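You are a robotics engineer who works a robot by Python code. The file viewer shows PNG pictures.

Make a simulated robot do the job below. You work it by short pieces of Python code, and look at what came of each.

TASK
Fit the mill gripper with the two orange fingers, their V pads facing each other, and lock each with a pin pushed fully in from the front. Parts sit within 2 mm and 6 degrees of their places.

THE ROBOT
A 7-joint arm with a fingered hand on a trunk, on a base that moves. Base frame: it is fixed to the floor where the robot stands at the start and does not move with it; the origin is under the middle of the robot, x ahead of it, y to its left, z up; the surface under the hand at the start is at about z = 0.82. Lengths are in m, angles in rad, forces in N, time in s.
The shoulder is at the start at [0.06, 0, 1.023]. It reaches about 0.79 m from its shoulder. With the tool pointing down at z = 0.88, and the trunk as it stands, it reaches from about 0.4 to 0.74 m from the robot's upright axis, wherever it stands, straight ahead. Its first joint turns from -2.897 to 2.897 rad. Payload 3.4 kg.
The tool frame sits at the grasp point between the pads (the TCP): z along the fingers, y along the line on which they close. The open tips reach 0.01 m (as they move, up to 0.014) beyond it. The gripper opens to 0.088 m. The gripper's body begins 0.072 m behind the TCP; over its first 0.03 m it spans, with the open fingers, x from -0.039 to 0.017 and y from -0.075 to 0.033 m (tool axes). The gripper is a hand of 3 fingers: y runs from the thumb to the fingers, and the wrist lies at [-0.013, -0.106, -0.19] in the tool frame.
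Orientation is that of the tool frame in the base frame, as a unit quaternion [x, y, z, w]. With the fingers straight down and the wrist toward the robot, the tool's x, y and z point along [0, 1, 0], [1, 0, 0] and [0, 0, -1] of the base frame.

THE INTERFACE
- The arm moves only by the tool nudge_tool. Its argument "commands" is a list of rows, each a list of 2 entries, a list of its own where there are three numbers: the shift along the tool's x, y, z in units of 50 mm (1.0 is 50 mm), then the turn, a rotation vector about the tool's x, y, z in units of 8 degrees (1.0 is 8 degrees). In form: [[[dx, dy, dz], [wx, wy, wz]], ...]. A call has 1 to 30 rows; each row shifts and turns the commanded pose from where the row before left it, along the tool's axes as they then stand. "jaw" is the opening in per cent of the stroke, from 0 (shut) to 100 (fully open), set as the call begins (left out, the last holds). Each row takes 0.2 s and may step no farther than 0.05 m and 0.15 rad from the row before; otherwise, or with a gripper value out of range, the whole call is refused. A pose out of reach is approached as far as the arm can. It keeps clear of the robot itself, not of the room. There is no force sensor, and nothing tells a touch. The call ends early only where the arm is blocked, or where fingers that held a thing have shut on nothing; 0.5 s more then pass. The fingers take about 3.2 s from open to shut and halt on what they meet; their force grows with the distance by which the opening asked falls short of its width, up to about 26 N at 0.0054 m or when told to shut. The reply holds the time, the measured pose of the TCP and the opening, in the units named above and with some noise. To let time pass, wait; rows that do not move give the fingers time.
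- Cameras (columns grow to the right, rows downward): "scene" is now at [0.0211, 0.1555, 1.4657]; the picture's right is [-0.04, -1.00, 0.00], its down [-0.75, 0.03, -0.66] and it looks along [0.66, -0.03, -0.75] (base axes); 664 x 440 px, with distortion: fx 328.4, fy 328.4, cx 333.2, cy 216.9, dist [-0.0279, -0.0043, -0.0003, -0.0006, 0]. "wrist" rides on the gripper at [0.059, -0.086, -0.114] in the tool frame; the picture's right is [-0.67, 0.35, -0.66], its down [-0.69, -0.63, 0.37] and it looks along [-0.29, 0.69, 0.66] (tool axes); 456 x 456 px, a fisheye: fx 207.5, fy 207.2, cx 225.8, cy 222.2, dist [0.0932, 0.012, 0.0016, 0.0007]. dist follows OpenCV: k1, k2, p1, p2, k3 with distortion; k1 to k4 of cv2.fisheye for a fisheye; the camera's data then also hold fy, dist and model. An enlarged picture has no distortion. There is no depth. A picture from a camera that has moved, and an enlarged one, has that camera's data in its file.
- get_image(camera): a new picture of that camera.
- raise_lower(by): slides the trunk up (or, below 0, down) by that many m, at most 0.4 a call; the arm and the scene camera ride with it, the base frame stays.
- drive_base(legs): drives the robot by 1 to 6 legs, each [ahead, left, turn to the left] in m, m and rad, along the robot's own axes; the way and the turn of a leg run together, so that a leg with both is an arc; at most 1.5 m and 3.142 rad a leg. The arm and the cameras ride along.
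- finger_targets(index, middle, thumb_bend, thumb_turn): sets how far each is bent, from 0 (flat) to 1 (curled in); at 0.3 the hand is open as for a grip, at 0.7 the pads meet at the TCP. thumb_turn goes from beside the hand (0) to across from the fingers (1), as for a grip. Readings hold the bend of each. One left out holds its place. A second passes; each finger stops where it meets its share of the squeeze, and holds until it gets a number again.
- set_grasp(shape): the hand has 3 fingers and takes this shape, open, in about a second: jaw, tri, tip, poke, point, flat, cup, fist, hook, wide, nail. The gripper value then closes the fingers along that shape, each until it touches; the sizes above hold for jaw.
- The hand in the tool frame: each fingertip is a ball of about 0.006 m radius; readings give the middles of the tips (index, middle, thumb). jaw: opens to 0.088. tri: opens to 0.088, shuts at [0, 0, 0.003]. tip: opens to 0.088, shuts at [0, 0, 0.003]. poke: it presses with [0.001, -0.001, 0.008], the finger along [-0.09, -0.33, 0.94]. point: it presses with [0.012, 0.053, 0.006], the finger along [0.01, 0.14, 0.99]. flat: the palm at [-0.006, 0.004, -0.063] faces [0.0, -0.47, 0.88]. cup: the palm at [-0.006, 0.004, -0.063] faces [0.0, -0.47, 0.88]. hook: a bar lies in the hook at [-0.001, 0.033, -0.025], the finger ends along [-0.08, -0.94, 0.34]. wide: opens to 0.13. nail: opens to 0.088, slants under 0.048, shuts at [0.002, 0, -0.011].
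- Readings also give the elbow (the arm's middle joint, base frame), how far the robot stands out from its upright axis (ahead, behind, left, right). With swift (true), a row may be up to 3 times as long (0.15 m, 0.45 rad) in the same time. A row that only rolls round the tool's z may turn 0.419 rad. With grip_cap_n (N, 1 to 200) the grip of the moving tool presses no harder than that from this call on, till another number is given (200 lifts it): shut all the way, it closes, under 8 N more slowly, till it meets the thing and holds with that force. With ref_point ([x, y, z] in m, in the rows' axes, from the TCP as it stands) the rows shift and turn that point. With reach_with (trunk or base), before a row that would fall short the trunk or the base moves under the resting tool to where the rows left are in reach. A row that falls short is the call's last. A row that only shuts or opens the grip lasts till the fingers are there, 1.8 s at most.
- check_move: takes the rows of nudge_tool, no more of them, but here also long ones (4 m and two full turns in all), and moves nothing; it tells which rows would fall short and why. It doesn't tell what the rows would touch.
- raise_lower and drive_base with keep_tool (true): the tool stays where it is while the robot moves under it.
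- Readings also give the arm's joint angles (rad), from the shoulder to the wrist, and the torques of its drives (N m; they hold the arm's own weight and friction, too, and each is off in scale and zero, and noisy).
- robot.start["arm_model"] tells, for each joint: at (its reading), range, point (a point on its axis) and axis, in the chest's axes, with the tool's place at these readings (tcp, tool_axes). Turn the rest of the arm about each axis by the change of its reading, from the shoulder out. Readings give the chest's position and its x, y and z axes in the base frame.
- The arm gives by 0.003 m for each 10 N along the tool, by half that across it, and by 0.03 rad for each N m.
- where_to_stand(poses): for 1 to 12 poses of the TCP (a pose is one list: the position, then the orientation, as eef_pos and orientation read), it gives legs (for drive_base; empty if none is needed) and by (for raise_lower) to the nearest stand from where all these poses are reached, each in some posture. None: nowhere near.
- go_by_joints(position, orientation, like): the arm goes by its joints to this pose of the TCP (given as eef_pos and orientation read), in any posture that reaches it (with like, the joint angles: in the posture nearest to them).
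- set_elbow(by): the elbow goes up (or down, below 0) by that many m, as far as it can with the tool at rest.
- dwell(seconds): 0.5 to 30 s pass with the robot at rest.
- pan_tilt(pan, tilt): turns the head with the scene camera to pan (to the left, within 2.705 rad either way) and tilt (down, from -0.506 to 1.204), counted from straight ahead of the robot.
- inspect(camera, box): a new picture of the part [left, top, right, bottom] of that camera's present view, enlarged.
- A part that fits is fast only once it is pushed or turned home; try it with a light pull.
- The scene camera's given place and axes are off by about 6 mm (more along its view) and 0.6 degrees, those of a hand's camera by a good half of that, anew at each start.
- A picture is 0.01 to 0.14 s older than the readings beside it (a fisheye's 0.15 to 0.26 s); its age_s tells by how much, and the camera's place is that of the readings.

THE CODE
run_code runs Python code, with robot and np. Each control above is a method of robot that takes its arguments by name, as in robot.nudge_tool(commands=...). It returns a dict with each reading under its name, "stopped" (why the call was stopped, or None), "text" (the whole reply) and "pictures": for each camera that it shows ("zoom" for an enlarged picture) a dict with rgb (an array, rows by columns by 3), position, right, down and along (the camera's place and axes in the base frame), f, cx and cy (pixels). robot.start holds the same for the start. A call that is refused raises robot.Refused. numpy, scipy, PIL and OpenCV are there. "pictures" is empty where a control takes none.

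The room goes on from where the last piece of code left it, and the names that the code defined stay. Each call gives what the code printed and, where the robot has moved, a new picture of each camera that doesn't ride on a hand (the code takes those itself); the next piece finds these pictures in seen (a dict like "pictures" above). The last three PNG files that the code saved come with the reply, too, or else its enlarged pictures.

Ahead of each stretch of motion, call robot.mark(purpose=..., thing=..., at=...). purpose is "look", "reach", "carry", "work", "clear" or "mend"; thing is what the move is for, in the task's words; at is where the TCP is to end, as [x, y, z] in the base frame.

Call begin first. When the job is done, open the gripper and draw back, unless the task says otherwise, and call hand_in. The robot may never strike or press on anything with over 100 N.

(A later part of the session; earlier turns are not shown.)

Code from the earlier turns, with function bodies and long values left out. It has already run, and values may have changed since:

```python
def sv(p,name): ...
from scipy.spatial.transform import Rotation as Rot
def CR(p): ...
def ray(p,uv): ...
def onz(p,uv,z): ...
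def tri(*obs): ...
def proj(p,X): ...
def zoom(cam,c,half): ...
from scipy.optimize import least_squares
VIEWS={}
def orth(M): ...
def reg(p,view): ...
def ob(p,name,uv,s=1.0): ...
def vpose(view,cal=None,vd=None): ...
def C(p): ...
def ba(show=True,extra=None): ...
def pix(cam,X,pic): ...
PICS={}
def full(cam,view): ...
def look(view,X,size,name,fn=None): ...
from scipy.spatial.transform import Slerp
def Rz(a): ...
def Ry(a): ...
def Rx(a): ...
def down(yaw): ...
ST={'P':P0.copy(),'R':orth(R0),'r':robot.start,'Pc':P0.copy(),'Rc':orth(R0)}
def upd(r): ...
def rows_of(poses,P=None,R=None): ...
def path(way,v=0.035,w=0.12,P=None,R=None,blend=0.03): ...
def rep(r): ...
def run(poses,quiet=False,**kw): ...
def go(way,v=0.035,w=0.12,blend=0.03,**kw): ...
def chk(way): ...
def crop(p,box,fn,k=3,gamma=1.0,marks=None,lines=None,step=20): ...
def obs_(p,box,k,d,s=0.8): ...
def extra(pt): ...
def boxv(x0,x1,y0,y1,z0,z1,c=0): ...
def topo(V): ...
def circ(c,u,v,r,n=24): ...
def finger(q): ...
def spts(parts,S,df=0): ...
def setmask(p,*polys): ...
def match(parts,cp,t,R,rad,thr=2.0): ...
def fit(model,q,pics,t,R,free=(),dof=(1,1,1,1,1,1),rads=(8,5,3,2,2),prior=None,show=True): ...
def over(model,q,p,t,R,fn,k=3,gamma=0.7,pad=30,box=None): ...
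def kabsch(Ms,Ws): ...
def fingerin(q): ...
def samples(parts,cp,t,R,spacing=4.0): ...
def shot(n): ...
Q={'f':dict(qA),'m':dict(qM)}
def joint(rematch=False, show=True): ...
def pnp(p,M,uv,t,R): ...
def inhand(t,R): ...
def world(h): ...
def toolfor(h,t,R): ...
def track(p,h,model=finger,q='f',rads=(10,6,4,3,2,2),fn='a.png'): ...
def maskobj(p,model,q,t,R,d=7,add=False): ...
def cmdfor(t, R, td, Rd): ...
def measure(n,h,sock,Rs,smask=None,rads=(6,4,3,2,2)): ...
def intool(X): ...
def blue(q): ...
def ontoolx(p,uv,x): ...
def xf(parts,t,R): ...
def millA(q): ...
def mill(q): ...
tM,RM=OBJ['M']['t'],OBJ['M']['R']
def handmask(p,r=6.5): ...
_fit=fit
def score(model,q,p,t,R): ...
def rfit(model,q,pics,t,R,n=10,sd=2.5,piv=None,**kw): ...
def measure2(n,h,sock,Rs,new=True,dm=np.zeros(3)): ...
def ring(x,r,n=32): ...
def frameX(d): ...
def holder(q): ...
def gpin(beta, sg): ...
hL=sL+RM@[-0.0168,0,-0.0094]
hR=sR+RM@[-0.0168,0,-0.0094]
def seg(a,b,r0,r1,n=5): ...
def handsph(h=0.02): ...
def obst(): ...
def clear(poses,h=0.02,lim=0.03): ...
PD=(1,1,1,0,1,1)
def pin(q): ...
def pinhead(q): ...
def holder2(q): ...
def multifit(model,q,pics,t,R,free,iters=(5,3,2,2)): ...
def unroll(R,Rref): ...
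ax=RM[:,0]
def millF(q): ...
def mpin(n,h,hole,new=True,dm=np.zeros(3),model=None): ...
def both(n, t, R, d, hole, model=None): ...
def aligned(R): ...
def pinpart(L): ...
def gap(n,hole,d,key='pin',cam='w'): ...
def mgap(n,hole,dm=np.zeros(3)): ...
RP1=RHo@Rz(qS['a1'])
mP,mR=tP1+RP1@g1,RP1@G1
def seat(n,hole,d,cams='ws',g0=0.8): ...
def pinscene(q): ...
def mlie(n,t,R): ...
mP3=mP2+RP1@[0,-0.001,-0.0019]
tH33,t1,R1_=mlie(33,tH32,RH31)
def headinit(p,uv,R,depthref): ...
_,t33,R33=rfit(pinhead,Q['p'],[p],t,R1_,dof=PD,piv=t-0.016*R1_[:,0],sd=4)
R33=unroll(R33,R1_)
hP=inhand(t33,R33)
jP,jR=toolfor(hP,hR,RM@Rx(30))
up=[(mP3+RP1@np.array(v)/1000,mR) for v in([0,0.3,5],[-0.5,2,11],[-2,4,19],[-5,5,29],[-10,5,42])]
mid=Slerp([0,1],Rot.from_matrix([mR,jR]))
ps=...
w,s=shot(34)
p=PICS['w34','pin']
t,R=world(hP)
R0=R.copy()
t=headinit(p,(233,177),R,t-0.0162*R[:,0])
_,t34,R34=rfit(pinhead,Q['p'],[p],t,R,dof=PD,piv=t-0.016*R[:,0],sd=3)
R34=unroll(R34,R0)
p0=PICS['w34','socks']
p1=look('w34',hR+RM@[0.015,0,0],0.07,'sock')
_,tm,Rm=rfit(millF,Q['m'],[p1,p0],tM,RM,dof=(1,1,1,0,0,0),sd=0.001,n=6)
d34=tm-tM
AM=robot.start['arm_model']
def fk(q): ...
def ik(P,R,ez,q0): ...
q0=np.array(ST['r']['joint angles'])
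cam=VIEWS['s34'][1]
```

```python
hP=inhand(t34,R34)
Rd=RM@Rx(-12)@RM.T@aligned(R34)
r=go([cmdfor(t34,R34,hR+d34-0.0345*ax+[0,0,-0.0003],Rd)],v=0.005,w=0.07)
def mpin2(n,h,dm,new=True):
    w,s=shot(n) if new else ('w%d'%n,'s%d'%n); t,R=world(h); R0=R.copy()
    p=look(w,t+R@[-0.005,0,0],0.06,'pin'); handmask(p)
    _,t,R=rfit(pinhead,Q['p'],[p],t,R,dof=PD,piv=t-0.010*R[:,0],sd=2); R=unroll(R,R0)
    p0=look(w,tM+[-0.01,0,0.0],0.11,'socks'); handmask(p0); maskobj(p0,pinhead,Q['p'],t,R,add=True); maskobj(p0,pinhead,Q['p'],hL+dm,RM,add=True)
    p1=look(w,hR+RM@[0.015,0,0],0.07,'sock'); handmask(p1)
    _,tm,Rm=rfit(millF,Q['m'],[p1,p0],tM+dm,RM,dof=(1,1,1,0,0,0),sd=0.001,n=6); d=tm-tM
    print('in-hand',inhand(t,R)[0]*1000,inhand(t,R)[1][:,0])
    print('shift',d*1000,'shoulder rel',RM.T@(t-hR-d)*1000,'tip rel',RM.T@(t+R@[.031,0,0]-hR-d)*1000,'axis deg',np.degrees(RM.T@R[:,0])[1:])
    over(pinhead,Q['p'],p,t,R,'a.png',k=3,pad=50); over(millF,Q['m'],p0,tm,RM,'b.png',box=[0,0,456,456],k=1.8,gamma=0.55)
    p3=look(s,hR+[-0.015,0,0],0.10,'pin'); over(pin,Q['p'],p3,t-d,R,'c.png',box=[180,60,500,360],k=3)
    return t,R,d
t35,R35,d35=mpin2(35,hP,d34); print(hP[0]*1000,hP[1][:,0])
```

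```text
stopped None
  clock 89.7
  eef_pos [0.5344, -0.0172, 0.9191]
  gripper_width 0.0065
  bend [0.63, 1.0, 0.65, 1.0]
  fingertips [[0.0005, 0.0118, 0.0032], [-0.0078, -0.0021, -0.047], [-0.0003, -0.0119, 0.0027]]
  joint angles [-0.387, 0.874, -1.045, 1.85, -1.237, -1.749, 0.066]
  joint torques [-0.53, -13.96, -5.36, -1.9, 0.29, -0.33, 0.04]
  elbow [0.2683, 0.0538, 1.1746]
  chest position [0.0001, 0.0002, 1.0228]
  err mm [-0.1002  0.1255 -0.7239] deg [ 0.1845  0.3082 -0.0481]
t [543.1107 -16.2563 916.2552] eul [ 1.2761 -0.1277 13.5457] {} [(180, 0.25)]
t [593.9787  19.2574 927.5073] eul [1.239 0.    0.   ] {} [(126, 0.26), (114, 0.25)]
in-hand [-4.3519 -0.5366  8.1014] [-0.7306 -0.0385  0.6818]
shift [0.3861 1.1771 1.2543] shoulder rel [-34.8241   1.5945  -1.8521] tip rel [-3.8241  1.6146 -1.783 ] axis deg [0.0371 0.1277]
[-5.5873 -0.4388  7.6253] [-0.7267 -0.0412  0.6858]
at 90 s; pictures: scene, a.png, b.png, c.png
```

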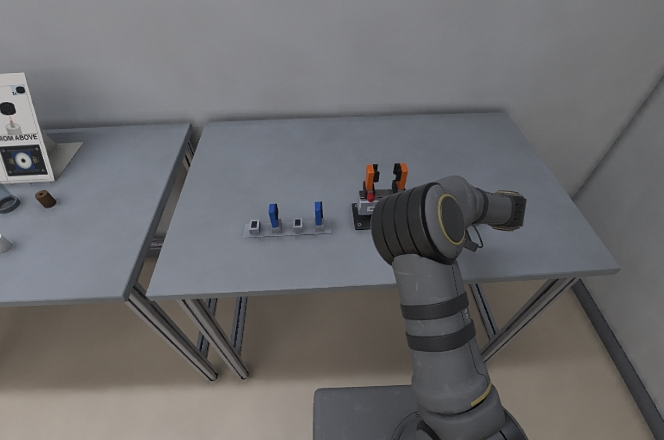

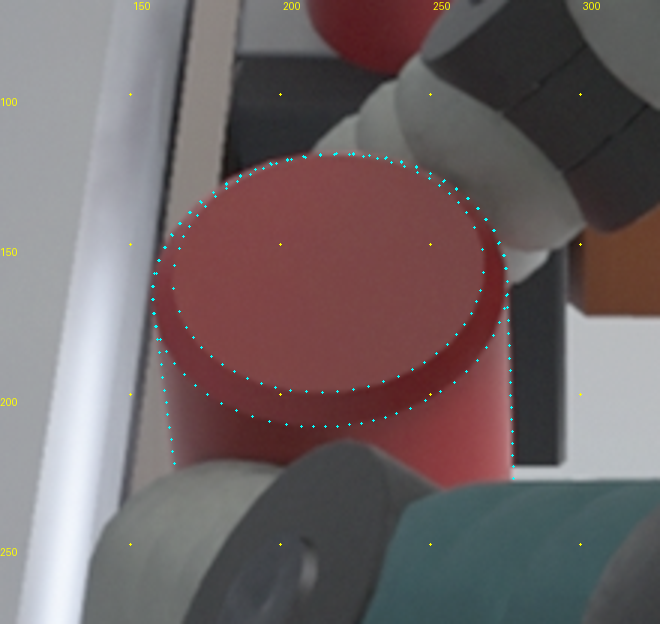

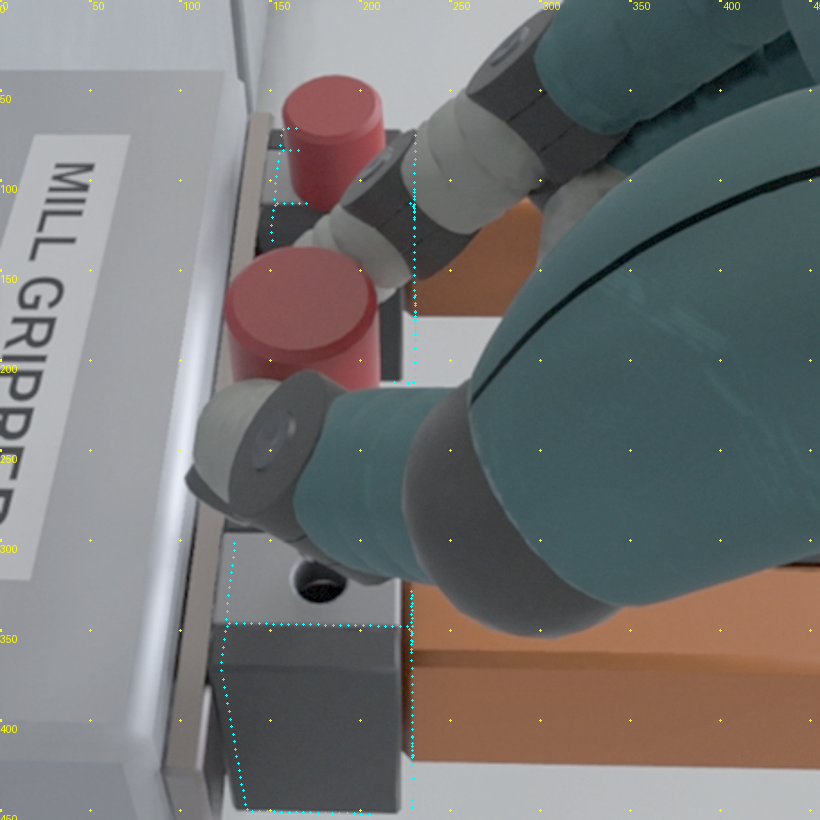

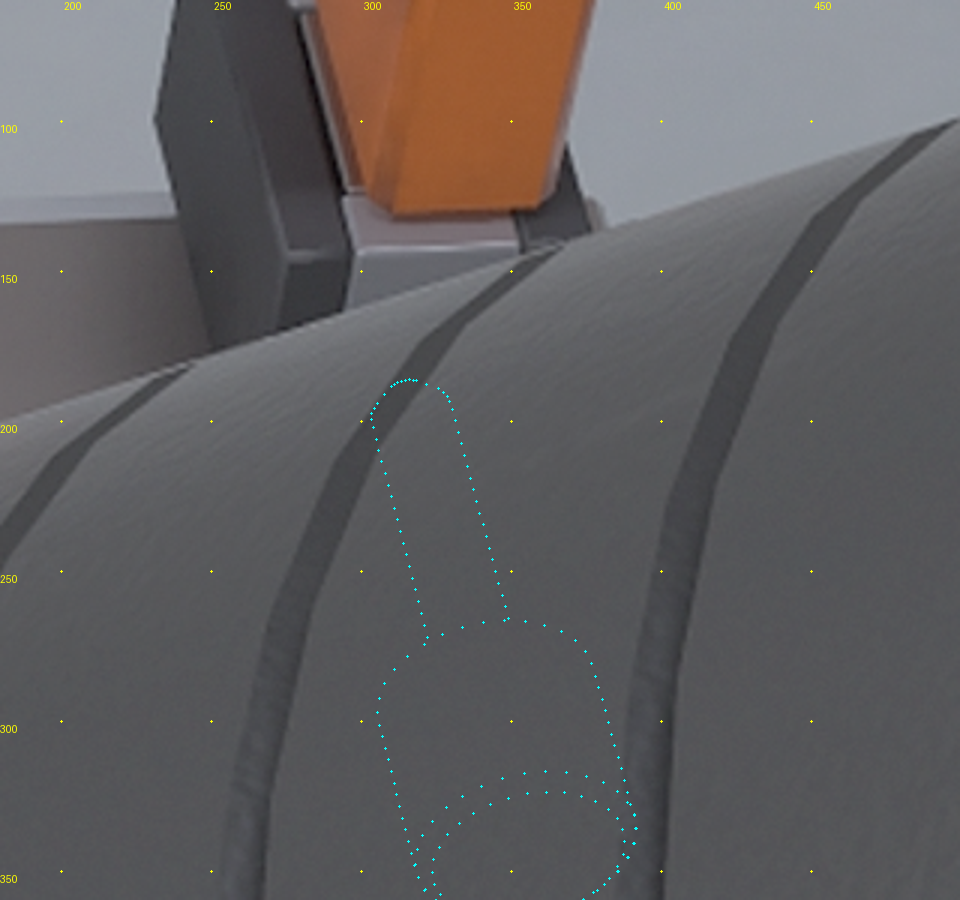

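```python
hP=inhand(t35,R35)
robot.mark(purpose='look',thing='pin tip at the right socket',at=ST['Pc'].tolist())
r=robot.set_elbow(by=-0.05); upd(r); rep(r)
t36,R36,d36=mpin2(36,hP,np.zeros(3))
```

```text
stopped None
  clock 90.9
  eef_pos [0.5344, -0.017, 0.9193]
  gripper_width 0.0069
  bend [0.63, 0.99, 0.65, 1.0]
  fingertips [[0.0008, 0.0112, 0.0039], [-0.0071, -0.0019, -0.0474], [0.0001, -0.0134, 0.0038]]
  joint angles [-0.515, 1.115, -1.279, 1.85, -0.998, -1.953, 0.171]
  joint torques [-0.08, -12.71, -6.51, -1.29, 0.4, -0.35, -0.01]
  elbow [0.2827, 0.0892, 1.1283]
  chest position [-0.0011, 0.0003, 1.021]
  err mm [-0.1002  0.3255 -0.5239] deg [ 0.1879  0.4134 -0.0298]
t [542.713  -16.1651 916.1427] eul [ 2.0333 -0.0644 13.5407] {} [(185, 0.25)]
t [593.4125  18.9687 925.7298] eul [1.2383 0.0001 0.0009] {} [(153, 0.4), (147, 0.41)]
in-hand [-3.8887 -0.7131  8.0088] [-0.7285 -0.0261  0.6845]
shift [-0.18    0.8884 -0.5232] shoulder rel [-34.6474   1.9707  -0.1872] tip rel [-3.6504  2.4004 -0.1523] axis deg [0.7942 0.0644]
at 91 s; pictures: scene, a.png, b.png, c.png
```

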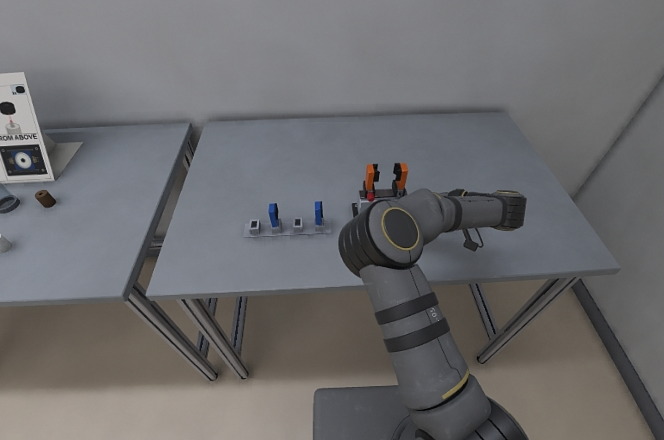

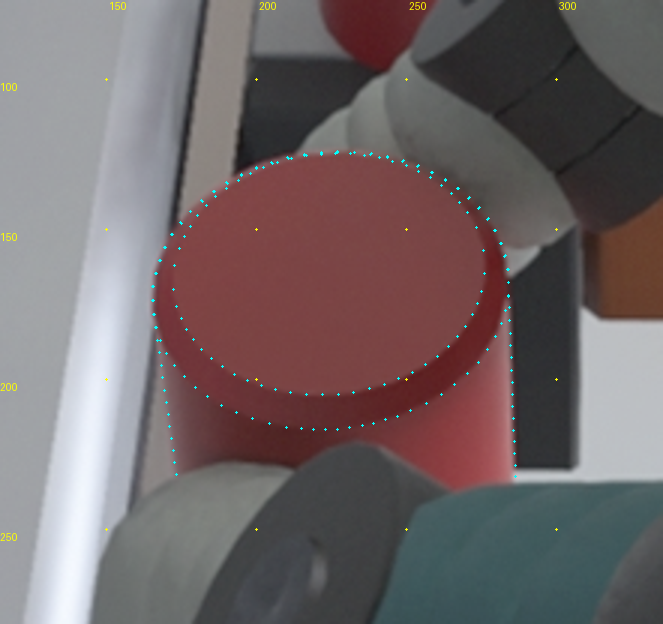

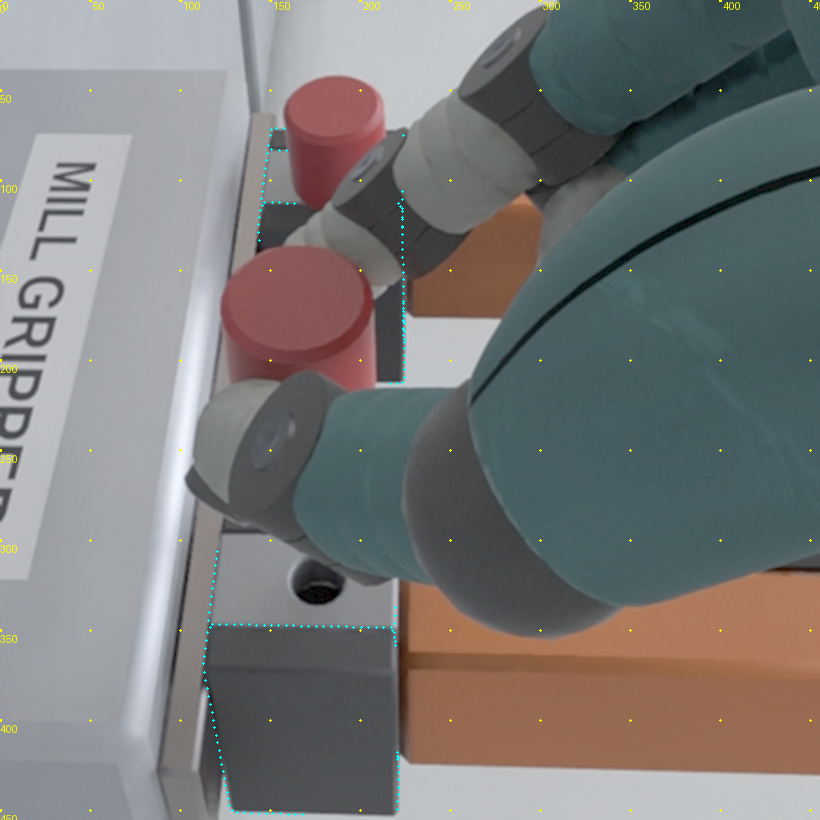

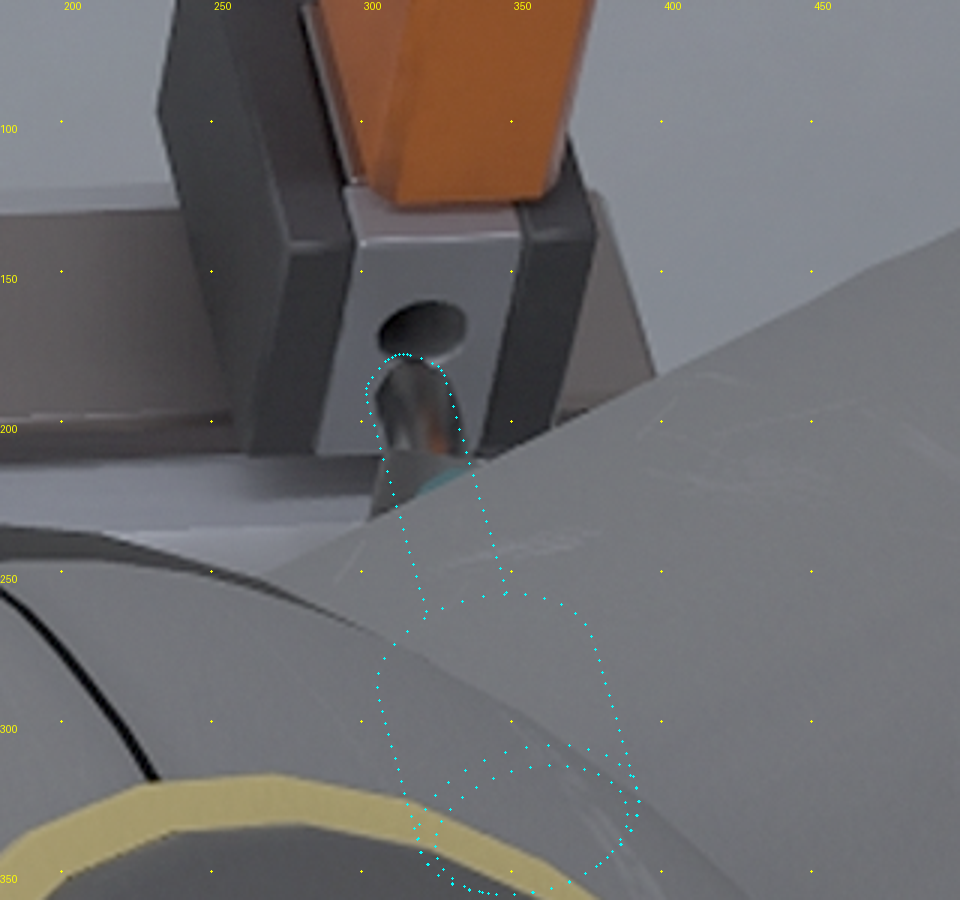

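```python
setmask(PICS['s36','pin'],[(0,225),(270,238),(302,228),(306,206),(340,208),(664,50),(664,441),(0,441)])
t36,R36=both(36,t36,R36,d36,hR)
over(pin,Q['p'],PICS['s36','pin'],t36,R36,'c.png',box=[250,110,400,250],k=6)
over(millF,Q['m'],PICS['s36','pin'],tM+d36,RM,'b.png',box=[250,110,400,250],k=6)
```

```text
t [542.2813 -16.6228 916.0805] eul [ 1.7501  0.3512 18.1952] {} [(183, 0.26), (26, 0.4)]
BOTH shoulder rel [-35.0889   1.5224  -0.2494] tip rel [-4.0907  1.7989 -0.4394] axis deg [ 0.511  -0.3512]
at 91 s; pictures: c.png, b.png
```

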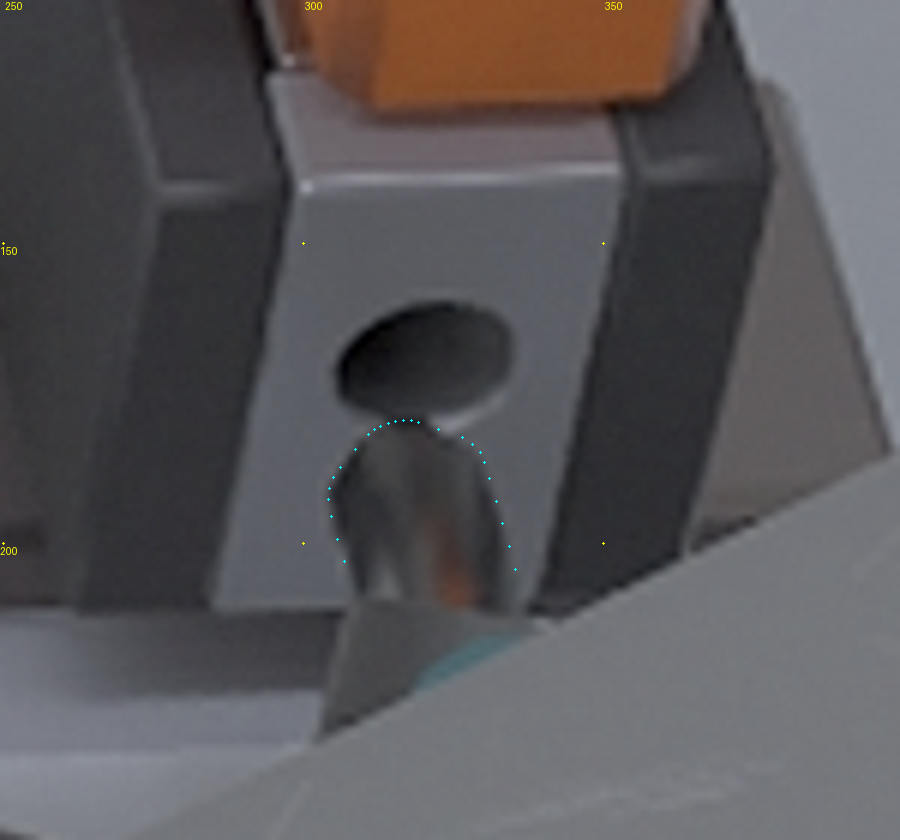

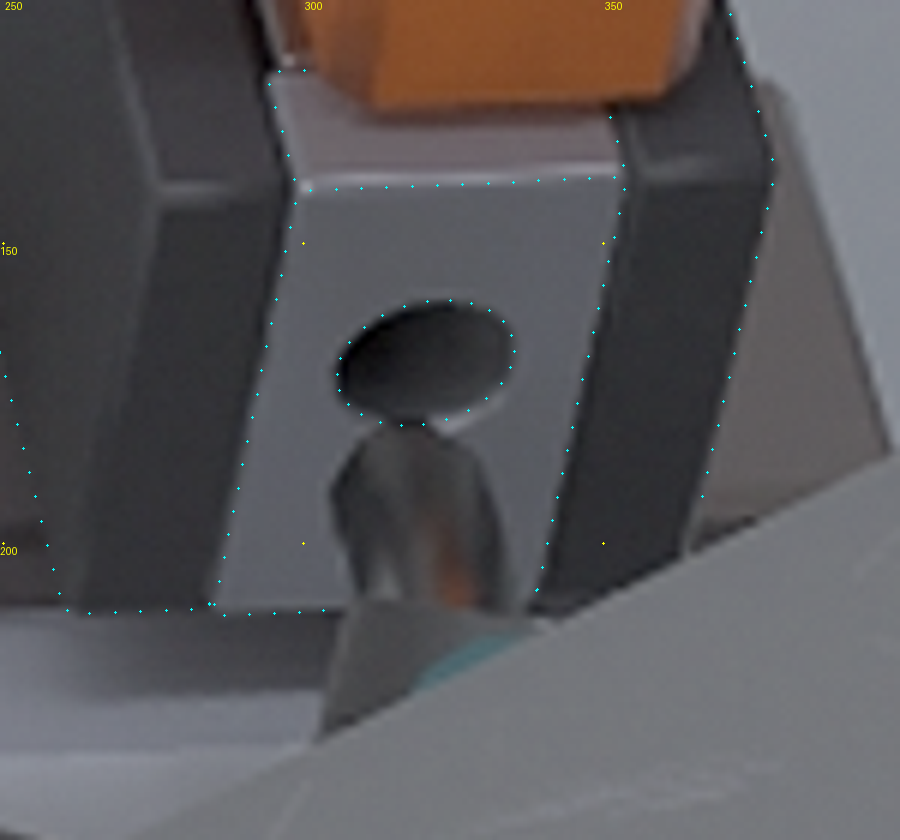

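```python
hP=inhand(t36,R36)
Pbase,Rc=cmdfor(t36,R36,hR+d36-0.035*ax+[0,0,-0.0002],aligned(R36))
robot.mark(purpose='work',thing='pin pushed into the right finger',at=(Pbase+0.036*ax).tolist())
r=run([(Pbase+x*ax,Rc) for x in(0.0005,0.0015,0.003,0.005,0.007,0.009)])
t37,R37,d37=mpin2(37,hP,d36); print(hP[0]*1000,hP[1][:,0])
```

```text
stopped None
  clock 92.6
  eef_pos [0.5428, -0.0189, 0.921]
  gripper_width 0.0074
  bend [0.63, 0.99, 0.65, 1.0]
  fingertips [[0.0, 0.0105, 0.0037], [-0.007, -0.0025, -0.0478], [0.0001, -0.0134, 0.0038]]
  joint angles [-0.442, 0.981, -1.147, 1.819, -1.121, -1.824, 0.12]
  joint torques [-0.05, -14.11, -5.53, -2.07, 0.35, -0.33, 0.07]
  elbow [0.278, 0.0692, 1.1516]
  chest position [-0.0012, 0.0003, 1.0207]
  err mm [-0.7972 -0.319   1.1752] deg [ 0.0121  0.2204 -0.0583]
t [553.1354 -18.4429 917.5105] eul [ 2.2242  1.3518 15.4584] {} [(180, 0.25)]
t [595.1178  18.0903 926.2729] eul [1.2389 0.001  0.0004] {} [(117, 0.26), (136, 0.47)]
in-hand [-5.1117 -1.224   9.5697] [-0.7032 -0.0247  0.7106]
shift [1.5252 0.01   0.0199] shoulder rel [-25.9625   0.3831   0.6376] tip rel [ 5.0243  0.9159 -0.0937] axis deg [ 0.9848 -1.3517]
[-3.6104 -1.14    7.6347] [-0.7247 -0.0331  0.6882]
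at 93 s; pictures: scene, a.png, b.png, c.png
```

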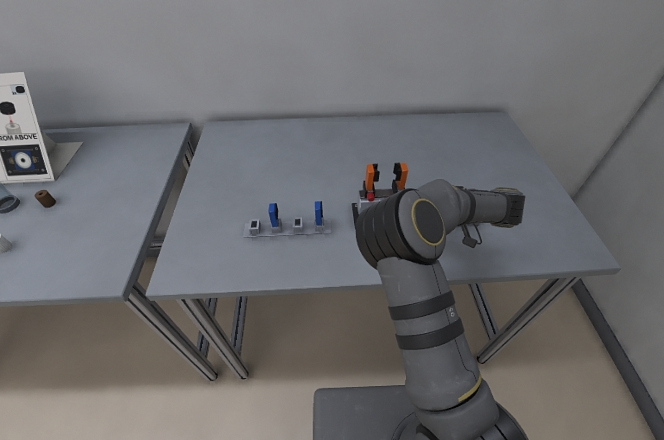

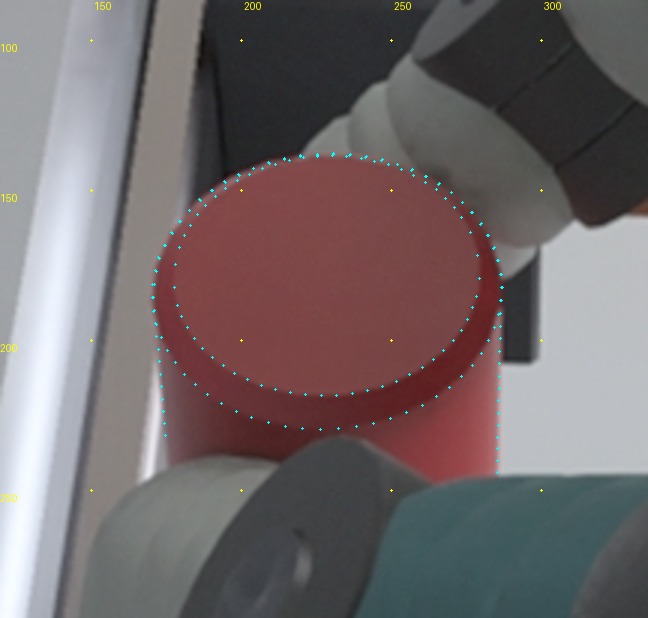

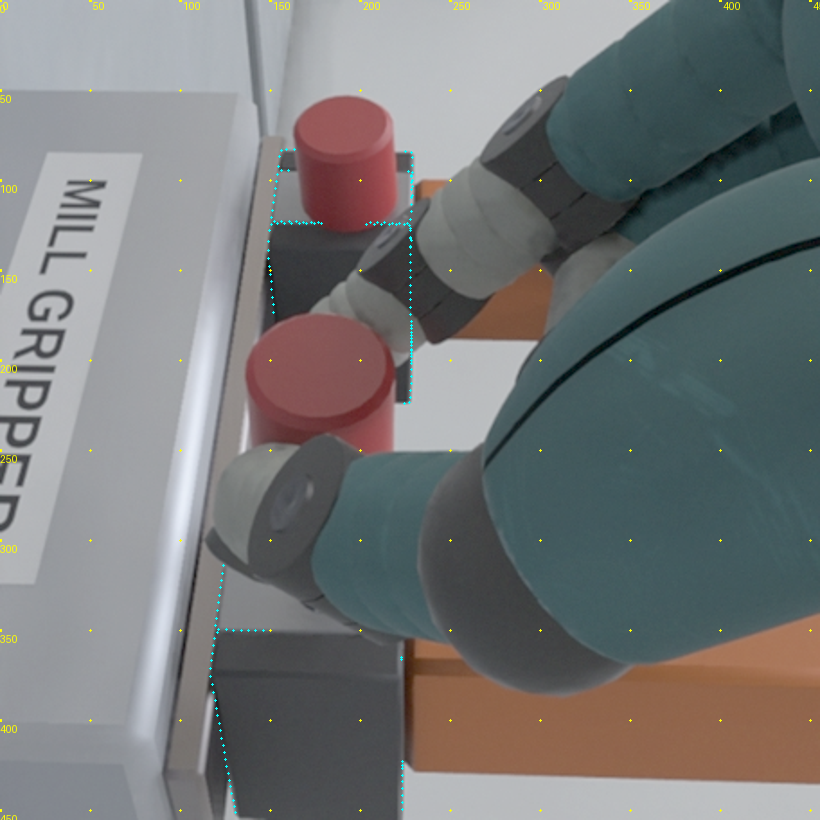

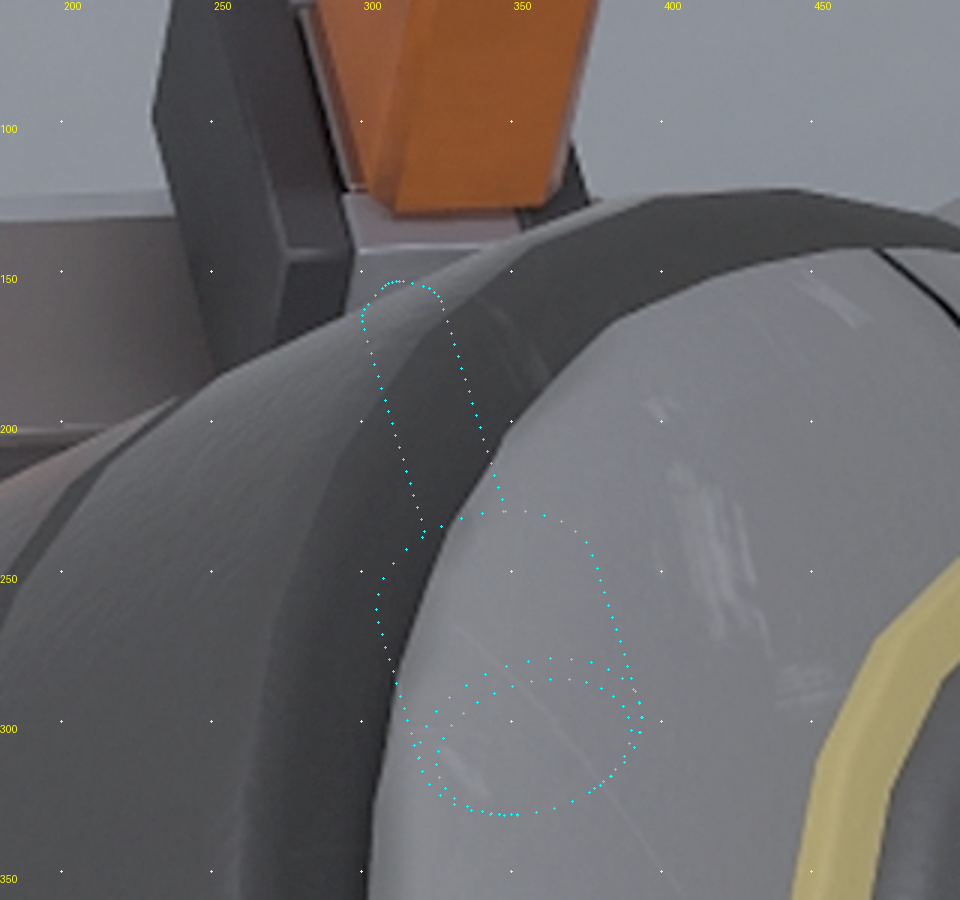

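```python
hP=inhand(t37,R37); Pbase=Pbase+[0,0,-0.0007]
r=run([(Pbase+x*ax,Rc) for x in(0.010,0.012,0.0145,0.018,0.021)])
t38,R38,d38=mpin2(38,hP,np.zeros(3))
ok=abs((RM.T@(t38-hR-d38))[0]+0.014)<0.003 and abs(np.degrees(RM.T@R38[:,0])[1:]).max()<3.5
print('ok',ok)
if ok:
    r=run([(Pbase+x*ax,Rc) for x in(0.024,0.028,0.031,0.0335,0.0355,0.0365)])
    t39,R39,d39=mpin2(39,inhand(t38,R38),np.zeros(3))
```

```text
stopped None
  clock 94.1
  eef_pos [0.5546, -0.0194, 0.9199]
  gripper_width 0.0074
  bend [0.63, 0.99, 0.65, 1.0]
  fingertips [[0.0, 0.0105, 0.0037], [-0.007, -0.0025, -0.0478], [0.0001, -0.0134, 0.0038]]
  joint angles [-0.358, 0.913, -1.021, 1.763, -1.199, -1.726, 0.108]
  joint torques [0.05, -13.51, -4.83, -2.24, 0.43, -0.41, 0.03]
  elbow [0.2704, 0.0493, 1.1676]
  chest position [-0.0011, 0.0003, 1.0215]
  err mm [-0.9944 -1.0784  0.7752] deg [ 0.0121  0.2204 -0.0583]
t [563.1555 -16.2317 917.8443] eul [11.4158  0.9597 21.0597] {} [(158, 0.49)]
t [593.7021  19.3041 927.9518] eul [1.239 0.    0.   ] {} [(122, 0.5), (153, 0.49)]
in-hand [-4.2854  1.8929  8.094 ] [-0.6655  0.1292  0.7351]
shift [0.1095 1.2237 1.6988] shoulder rel [-14.5078   1.1331  -0.7075] tip rel [16.0002  6.6096 -1.2267] axis deg [10.1219 -0.9597]
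ok False
at 94 s; pictures: scene, a.png, b.png, c.png
```

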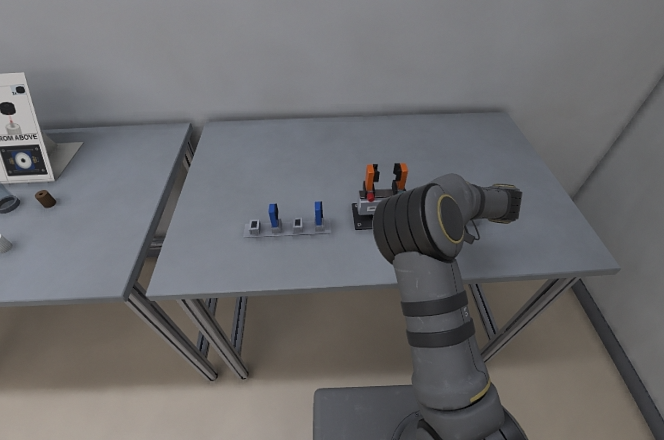

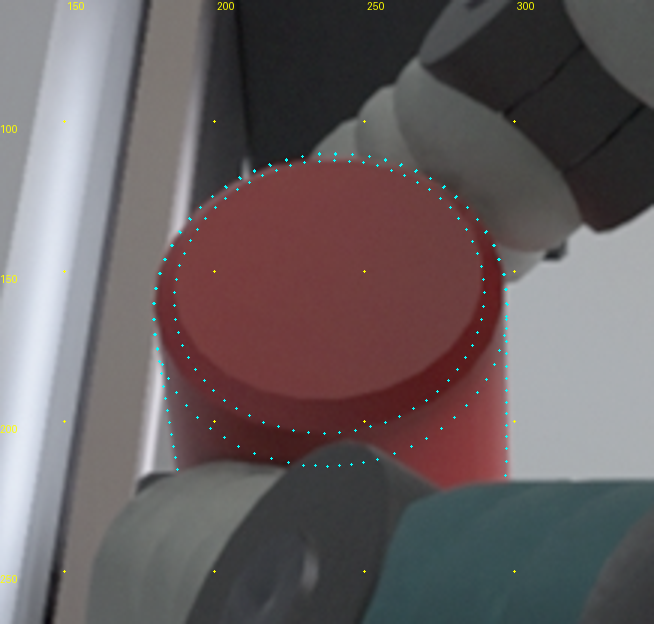

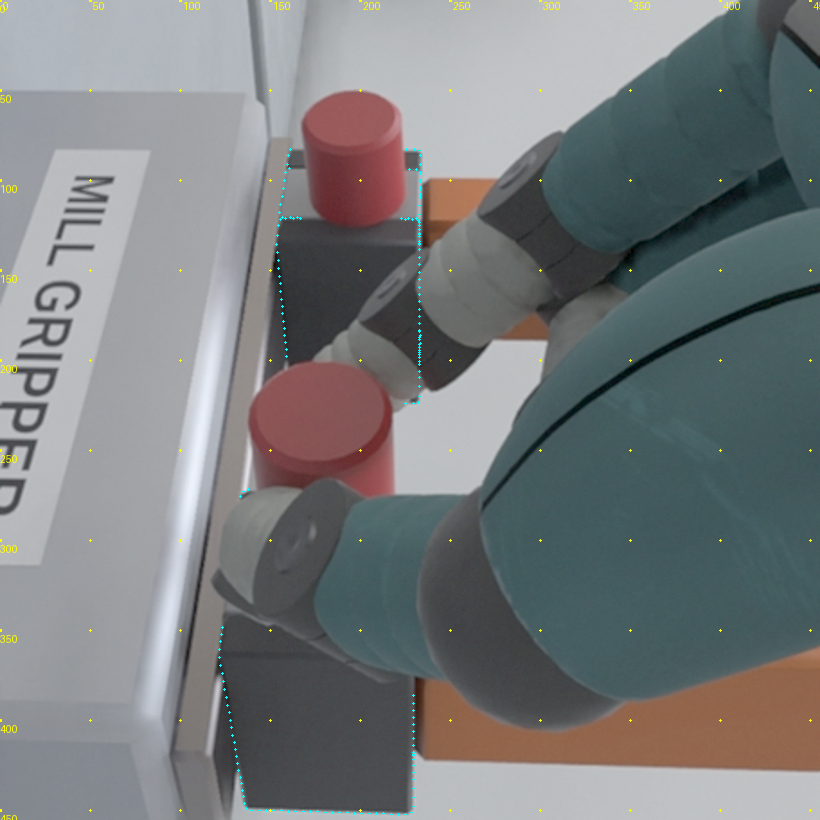

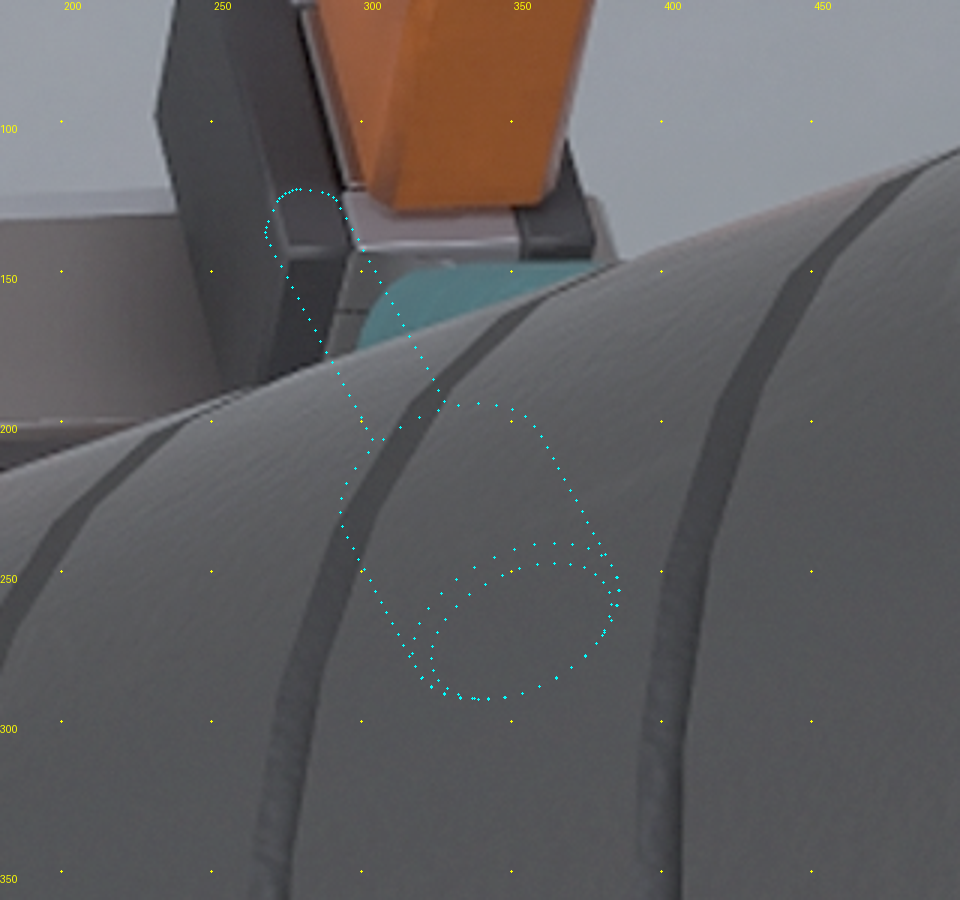

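```python
p=PICS['w38','pin']; t,R=world(hP); R0=R.copy()
t=headinit(p,(238.3,153),R,t-0.0162*R[:,0])
_,t38,R38=fit(pinhead,Q['p'],[p],t,R,dof=PD,rads=(3,2,2)); R38=unroll(R38,R0)
print(RM.T@(t38-hR-d38)*1000,np.degrees(RM.T@R38[:,0])[1:])
if abs(np.degrees(RM.T@R38[:,0])[1:]).max()<3.5:
    r=run([(Pbase+x*ax,Rc) for x in(0.024,0.028,0.031,0.0335,0.0355,0.037)])
    w,s=shot(39); look(w,hR+[-0.005,0,0],0.06,'pin','a.png'); look(w,tM+[-0.01,0,0.0],0.11,'socks','b.png')
```

```text
t [564.2916 -17.0676 917.9291] eul [ 2.1059 -0.0611 18.0177] {} [(178, 0.24)]
[-13.3901   0.2728  -0.6227] [0.8668 0.0611]
  stopped None
  clock 96.0
  eef_pos [0.5698, -0.0184, 0.9202]
  gripper_width 0.0076
  bend [0.63, 1.0, 0.65, 1.0]
  fingertips [[0.0011, 0.0112, 0.0042], [-0.0073, -0.0031, -0.0478], [0.0003, -0.0119, 0.0025]]
  joint angles [-0.33, 0.937, -0.998, 1.689, -1.183, -1.707, 0.147]
  joint torques [0.14, -14.57, -5.4, -2.84, 0.72, -0.01, -0.01]
  elbow [0.2783, 0.0399, 1.1622]
  chest position [-0.0016, 0.0004, 1.0215]
  err mm [-1.7907 -0.4244  1.0752] deg [-0.0484  0.2445  0.0504]
at 96 s; pictures: scene, a.png, b.png
```

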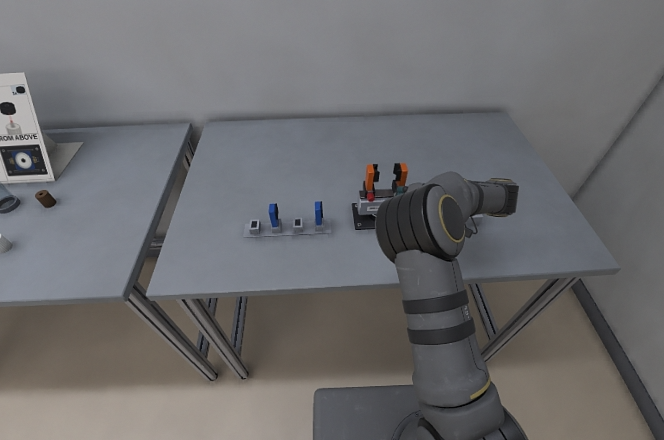

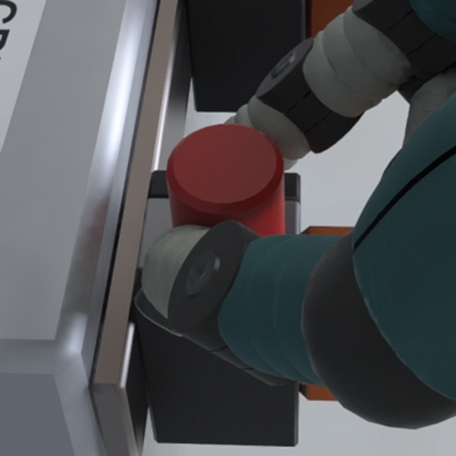

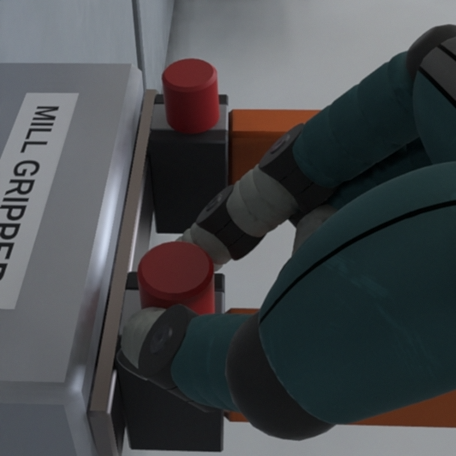

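```python
def regR(n):
    w='w%d'%n; p=PICS[w,'pin']; p0=PICS[w,'socks']; handmask(p); handmask(p0)
    pm=dict(p); maskobj(pm,pinhead,Q['p'],hR,RM,add=True,d=11); maskobj(p0,pinhead,Q['p'],hR,RM,add=True); maskobj(p0,pinhead,Q['p'],hL,RM,add=True)
    best=None
    for dz in(-1.5,0,1.5):
        for dx in(-1,1):
            _,tm,_=_fit(millF,Q['m'],[pm,p0],tM+np.array([dx,-dx,dz])/1000,RM,dof=(1,1,1,0,0,0),rads=(8,5,3,2,2),show=False); sc=score(millF,Q['m'],pm,tm,RM)+score(millF,Q['m'],p0,tm,RM)
            if best is None or sc>best[0]: best=(sc,tm)
    over(millF,Q['m'],pm,best[1],RM,'b.png',box=[0,0,456,456],k=1.8,gamma=0.55); return best[1]-tM
d39=regR(39); print(d39*1000); seat(39,hR,d39,cams='w'); gap(39,hR,d39)
```

```text
[-0.3001  1.1089  0.2276]
t [577.7451 -17.5971 916.6746] eul [ 1.0237 -0.0323  0.3021] {} [(181, 0.24)]
39 shoulder rel [ 0.4608 -0.4415 -0.406 ] axis deg [-0.2153  0.0323]
gap mm (47.16274291618226, np.float64(1.0), 0.4, -0.4)
at 96 s; pictures: b.png, a.png
```

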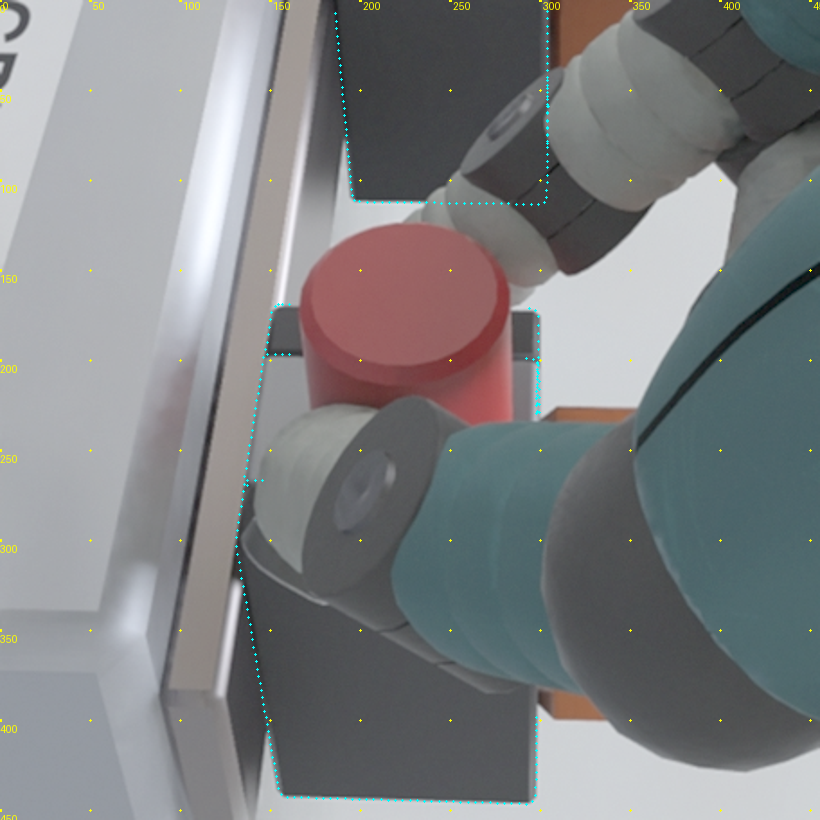

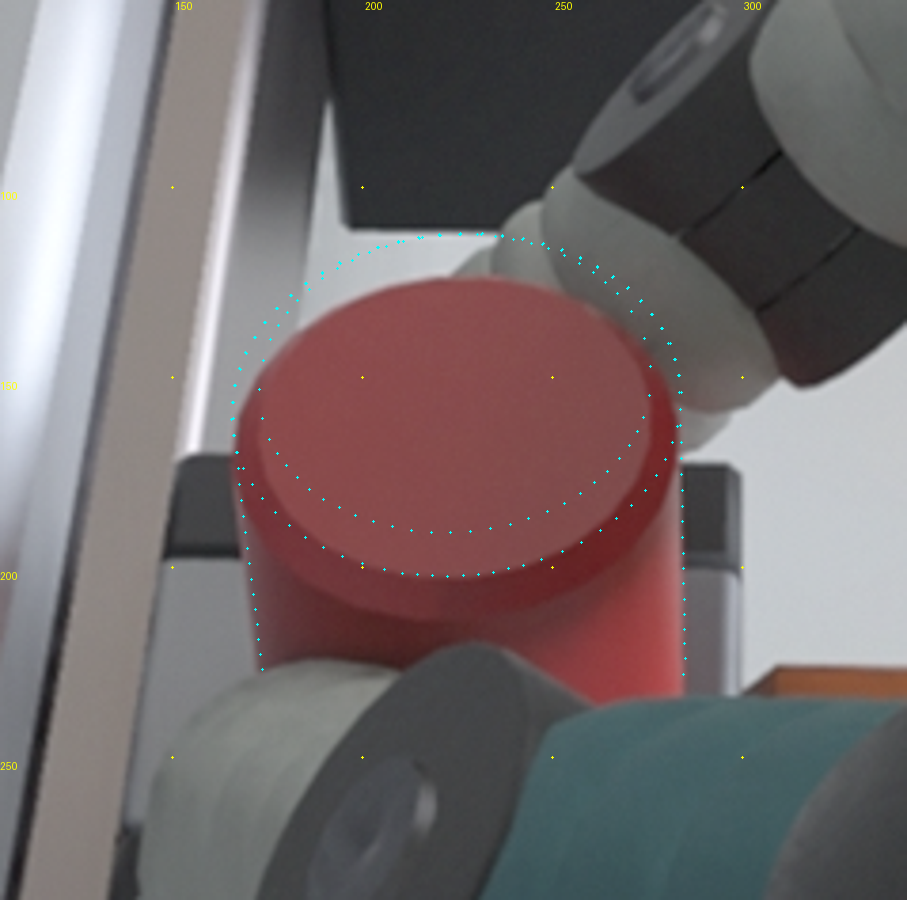

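```python
Pc=ST['Pc'].copy()
robot.mark(purpose='clear',thing='right pin',at=(Pc-0.06*ax).tolist())
r=run([(Pc-0.0005*ax,Rc)],jaw=34,quiet=True); print(r['fingertips'])
r=run([(Pc-x*ax,Rc) for x in(0.006,0.016,0.03,0.045,0.056,0.06)])
w,s=shot(40); look(w,hR+[0.0,0,0],0.07,'pin','a.png'); look(w,tM+[-0.01,0,0.0],0.12,'socks','b.png'); look(s,tM+[-0.01,0,0.01],0.13,'socks','c.png')
```

```text
[[0.0, 0.0209, 0.0047], [-0.0067, -0.0033, -0.0402], [0.0, -0.022, 0.0022]]
  stopped None
  clock 99.2
  eef_pos [0.5122, -0.0207, 0.9198]
  gripper_width 0.0297
  bend [0.55, 0.93, 0.56, 1.0]
  fingertips [[0.0, 0.0209, 0.0047], [-0.0067, -0.0033, -0.0402], [0.0, -0.022, 0.0022]]
  joint angles [-0.387, 0.794, -1.035, 1.953, -1.3, -1.731, -0.007]
  joint torques [0.05, -12.98, -4.08, -1.97, 0.29, -0.33, 0.02]
  elbow [0.2548, 0.0501, 1.1909]
  chest position [-0.0008, 0.0004, 1.0216]
  err mm [ 0.5953 -1.427   0.6752] deg [-0.1003  0.0144 -0.1369]
at 99 s; pictures: scene, a.png, b.png, c.png
```

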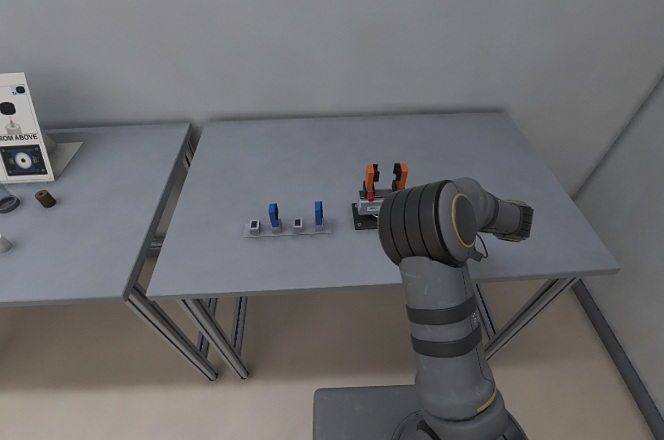

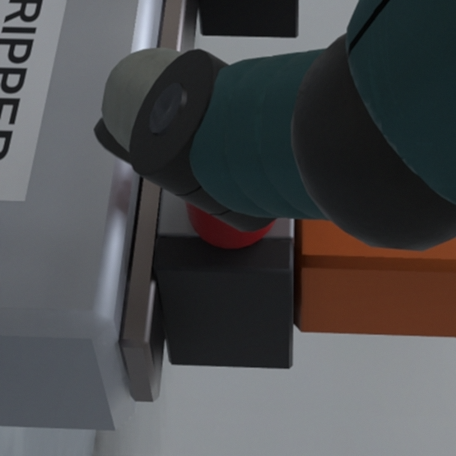

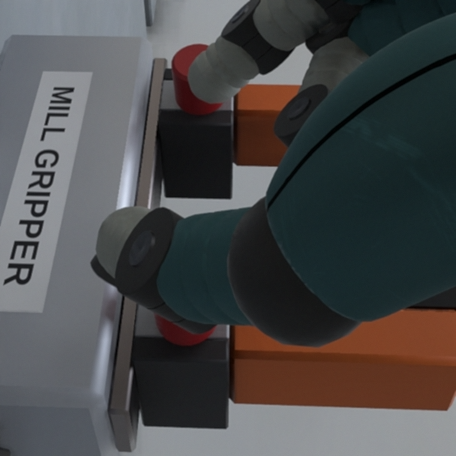

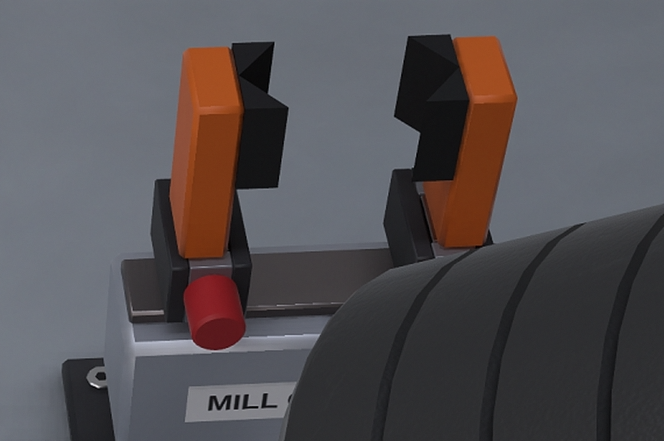

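```python
fin=np.array([0.48,-0.15,0.965])
ps=path([(fin,down(55))],v=0.025,w=0.12); clear(ps,h=0.05)
robot.mark(purpose='clear',thing='mill gripper',at=fin.tolist())
r=run(ps,jaw=100)
w,s=shot(41)
pw=look(w,tM+[-0.01,0,0.015],0.13,'socks','a.png'); pS=look(s,tM+[-0.01,0,0.012],0.125,'socks','b.png')
```

```text
{}
  stopped None
  clock 101.7
  eef_pos [0.4803, -0.1497, 0.9665]
  gripper_width 0.0754
  bend [0.32, 0.93, 0.35, 0.97]
  fingertips [[0.0012, 0.0491, 0.0026], [-0.0079, -0.0029, -0.04], [0.0, -0.0498, 0.0013]]
  joint angles [-0.244, 0.85, -1.283, 1.513, -1.747, -1.709, 1.082]
  joint torques [0.07, -12.83, -5.33, -2.55, 0.23, -0.28, 0.05]
  elbow [0.2632, 0.0158, 1.1875]
  chest position [-0.0007, 0.0002, 1.0216]
  err mm [0.3 0.3 1.5] deg [ 0.3278 -0.1034  0.0869]
at 103 s; pictures: scene, a.png, b.png
```

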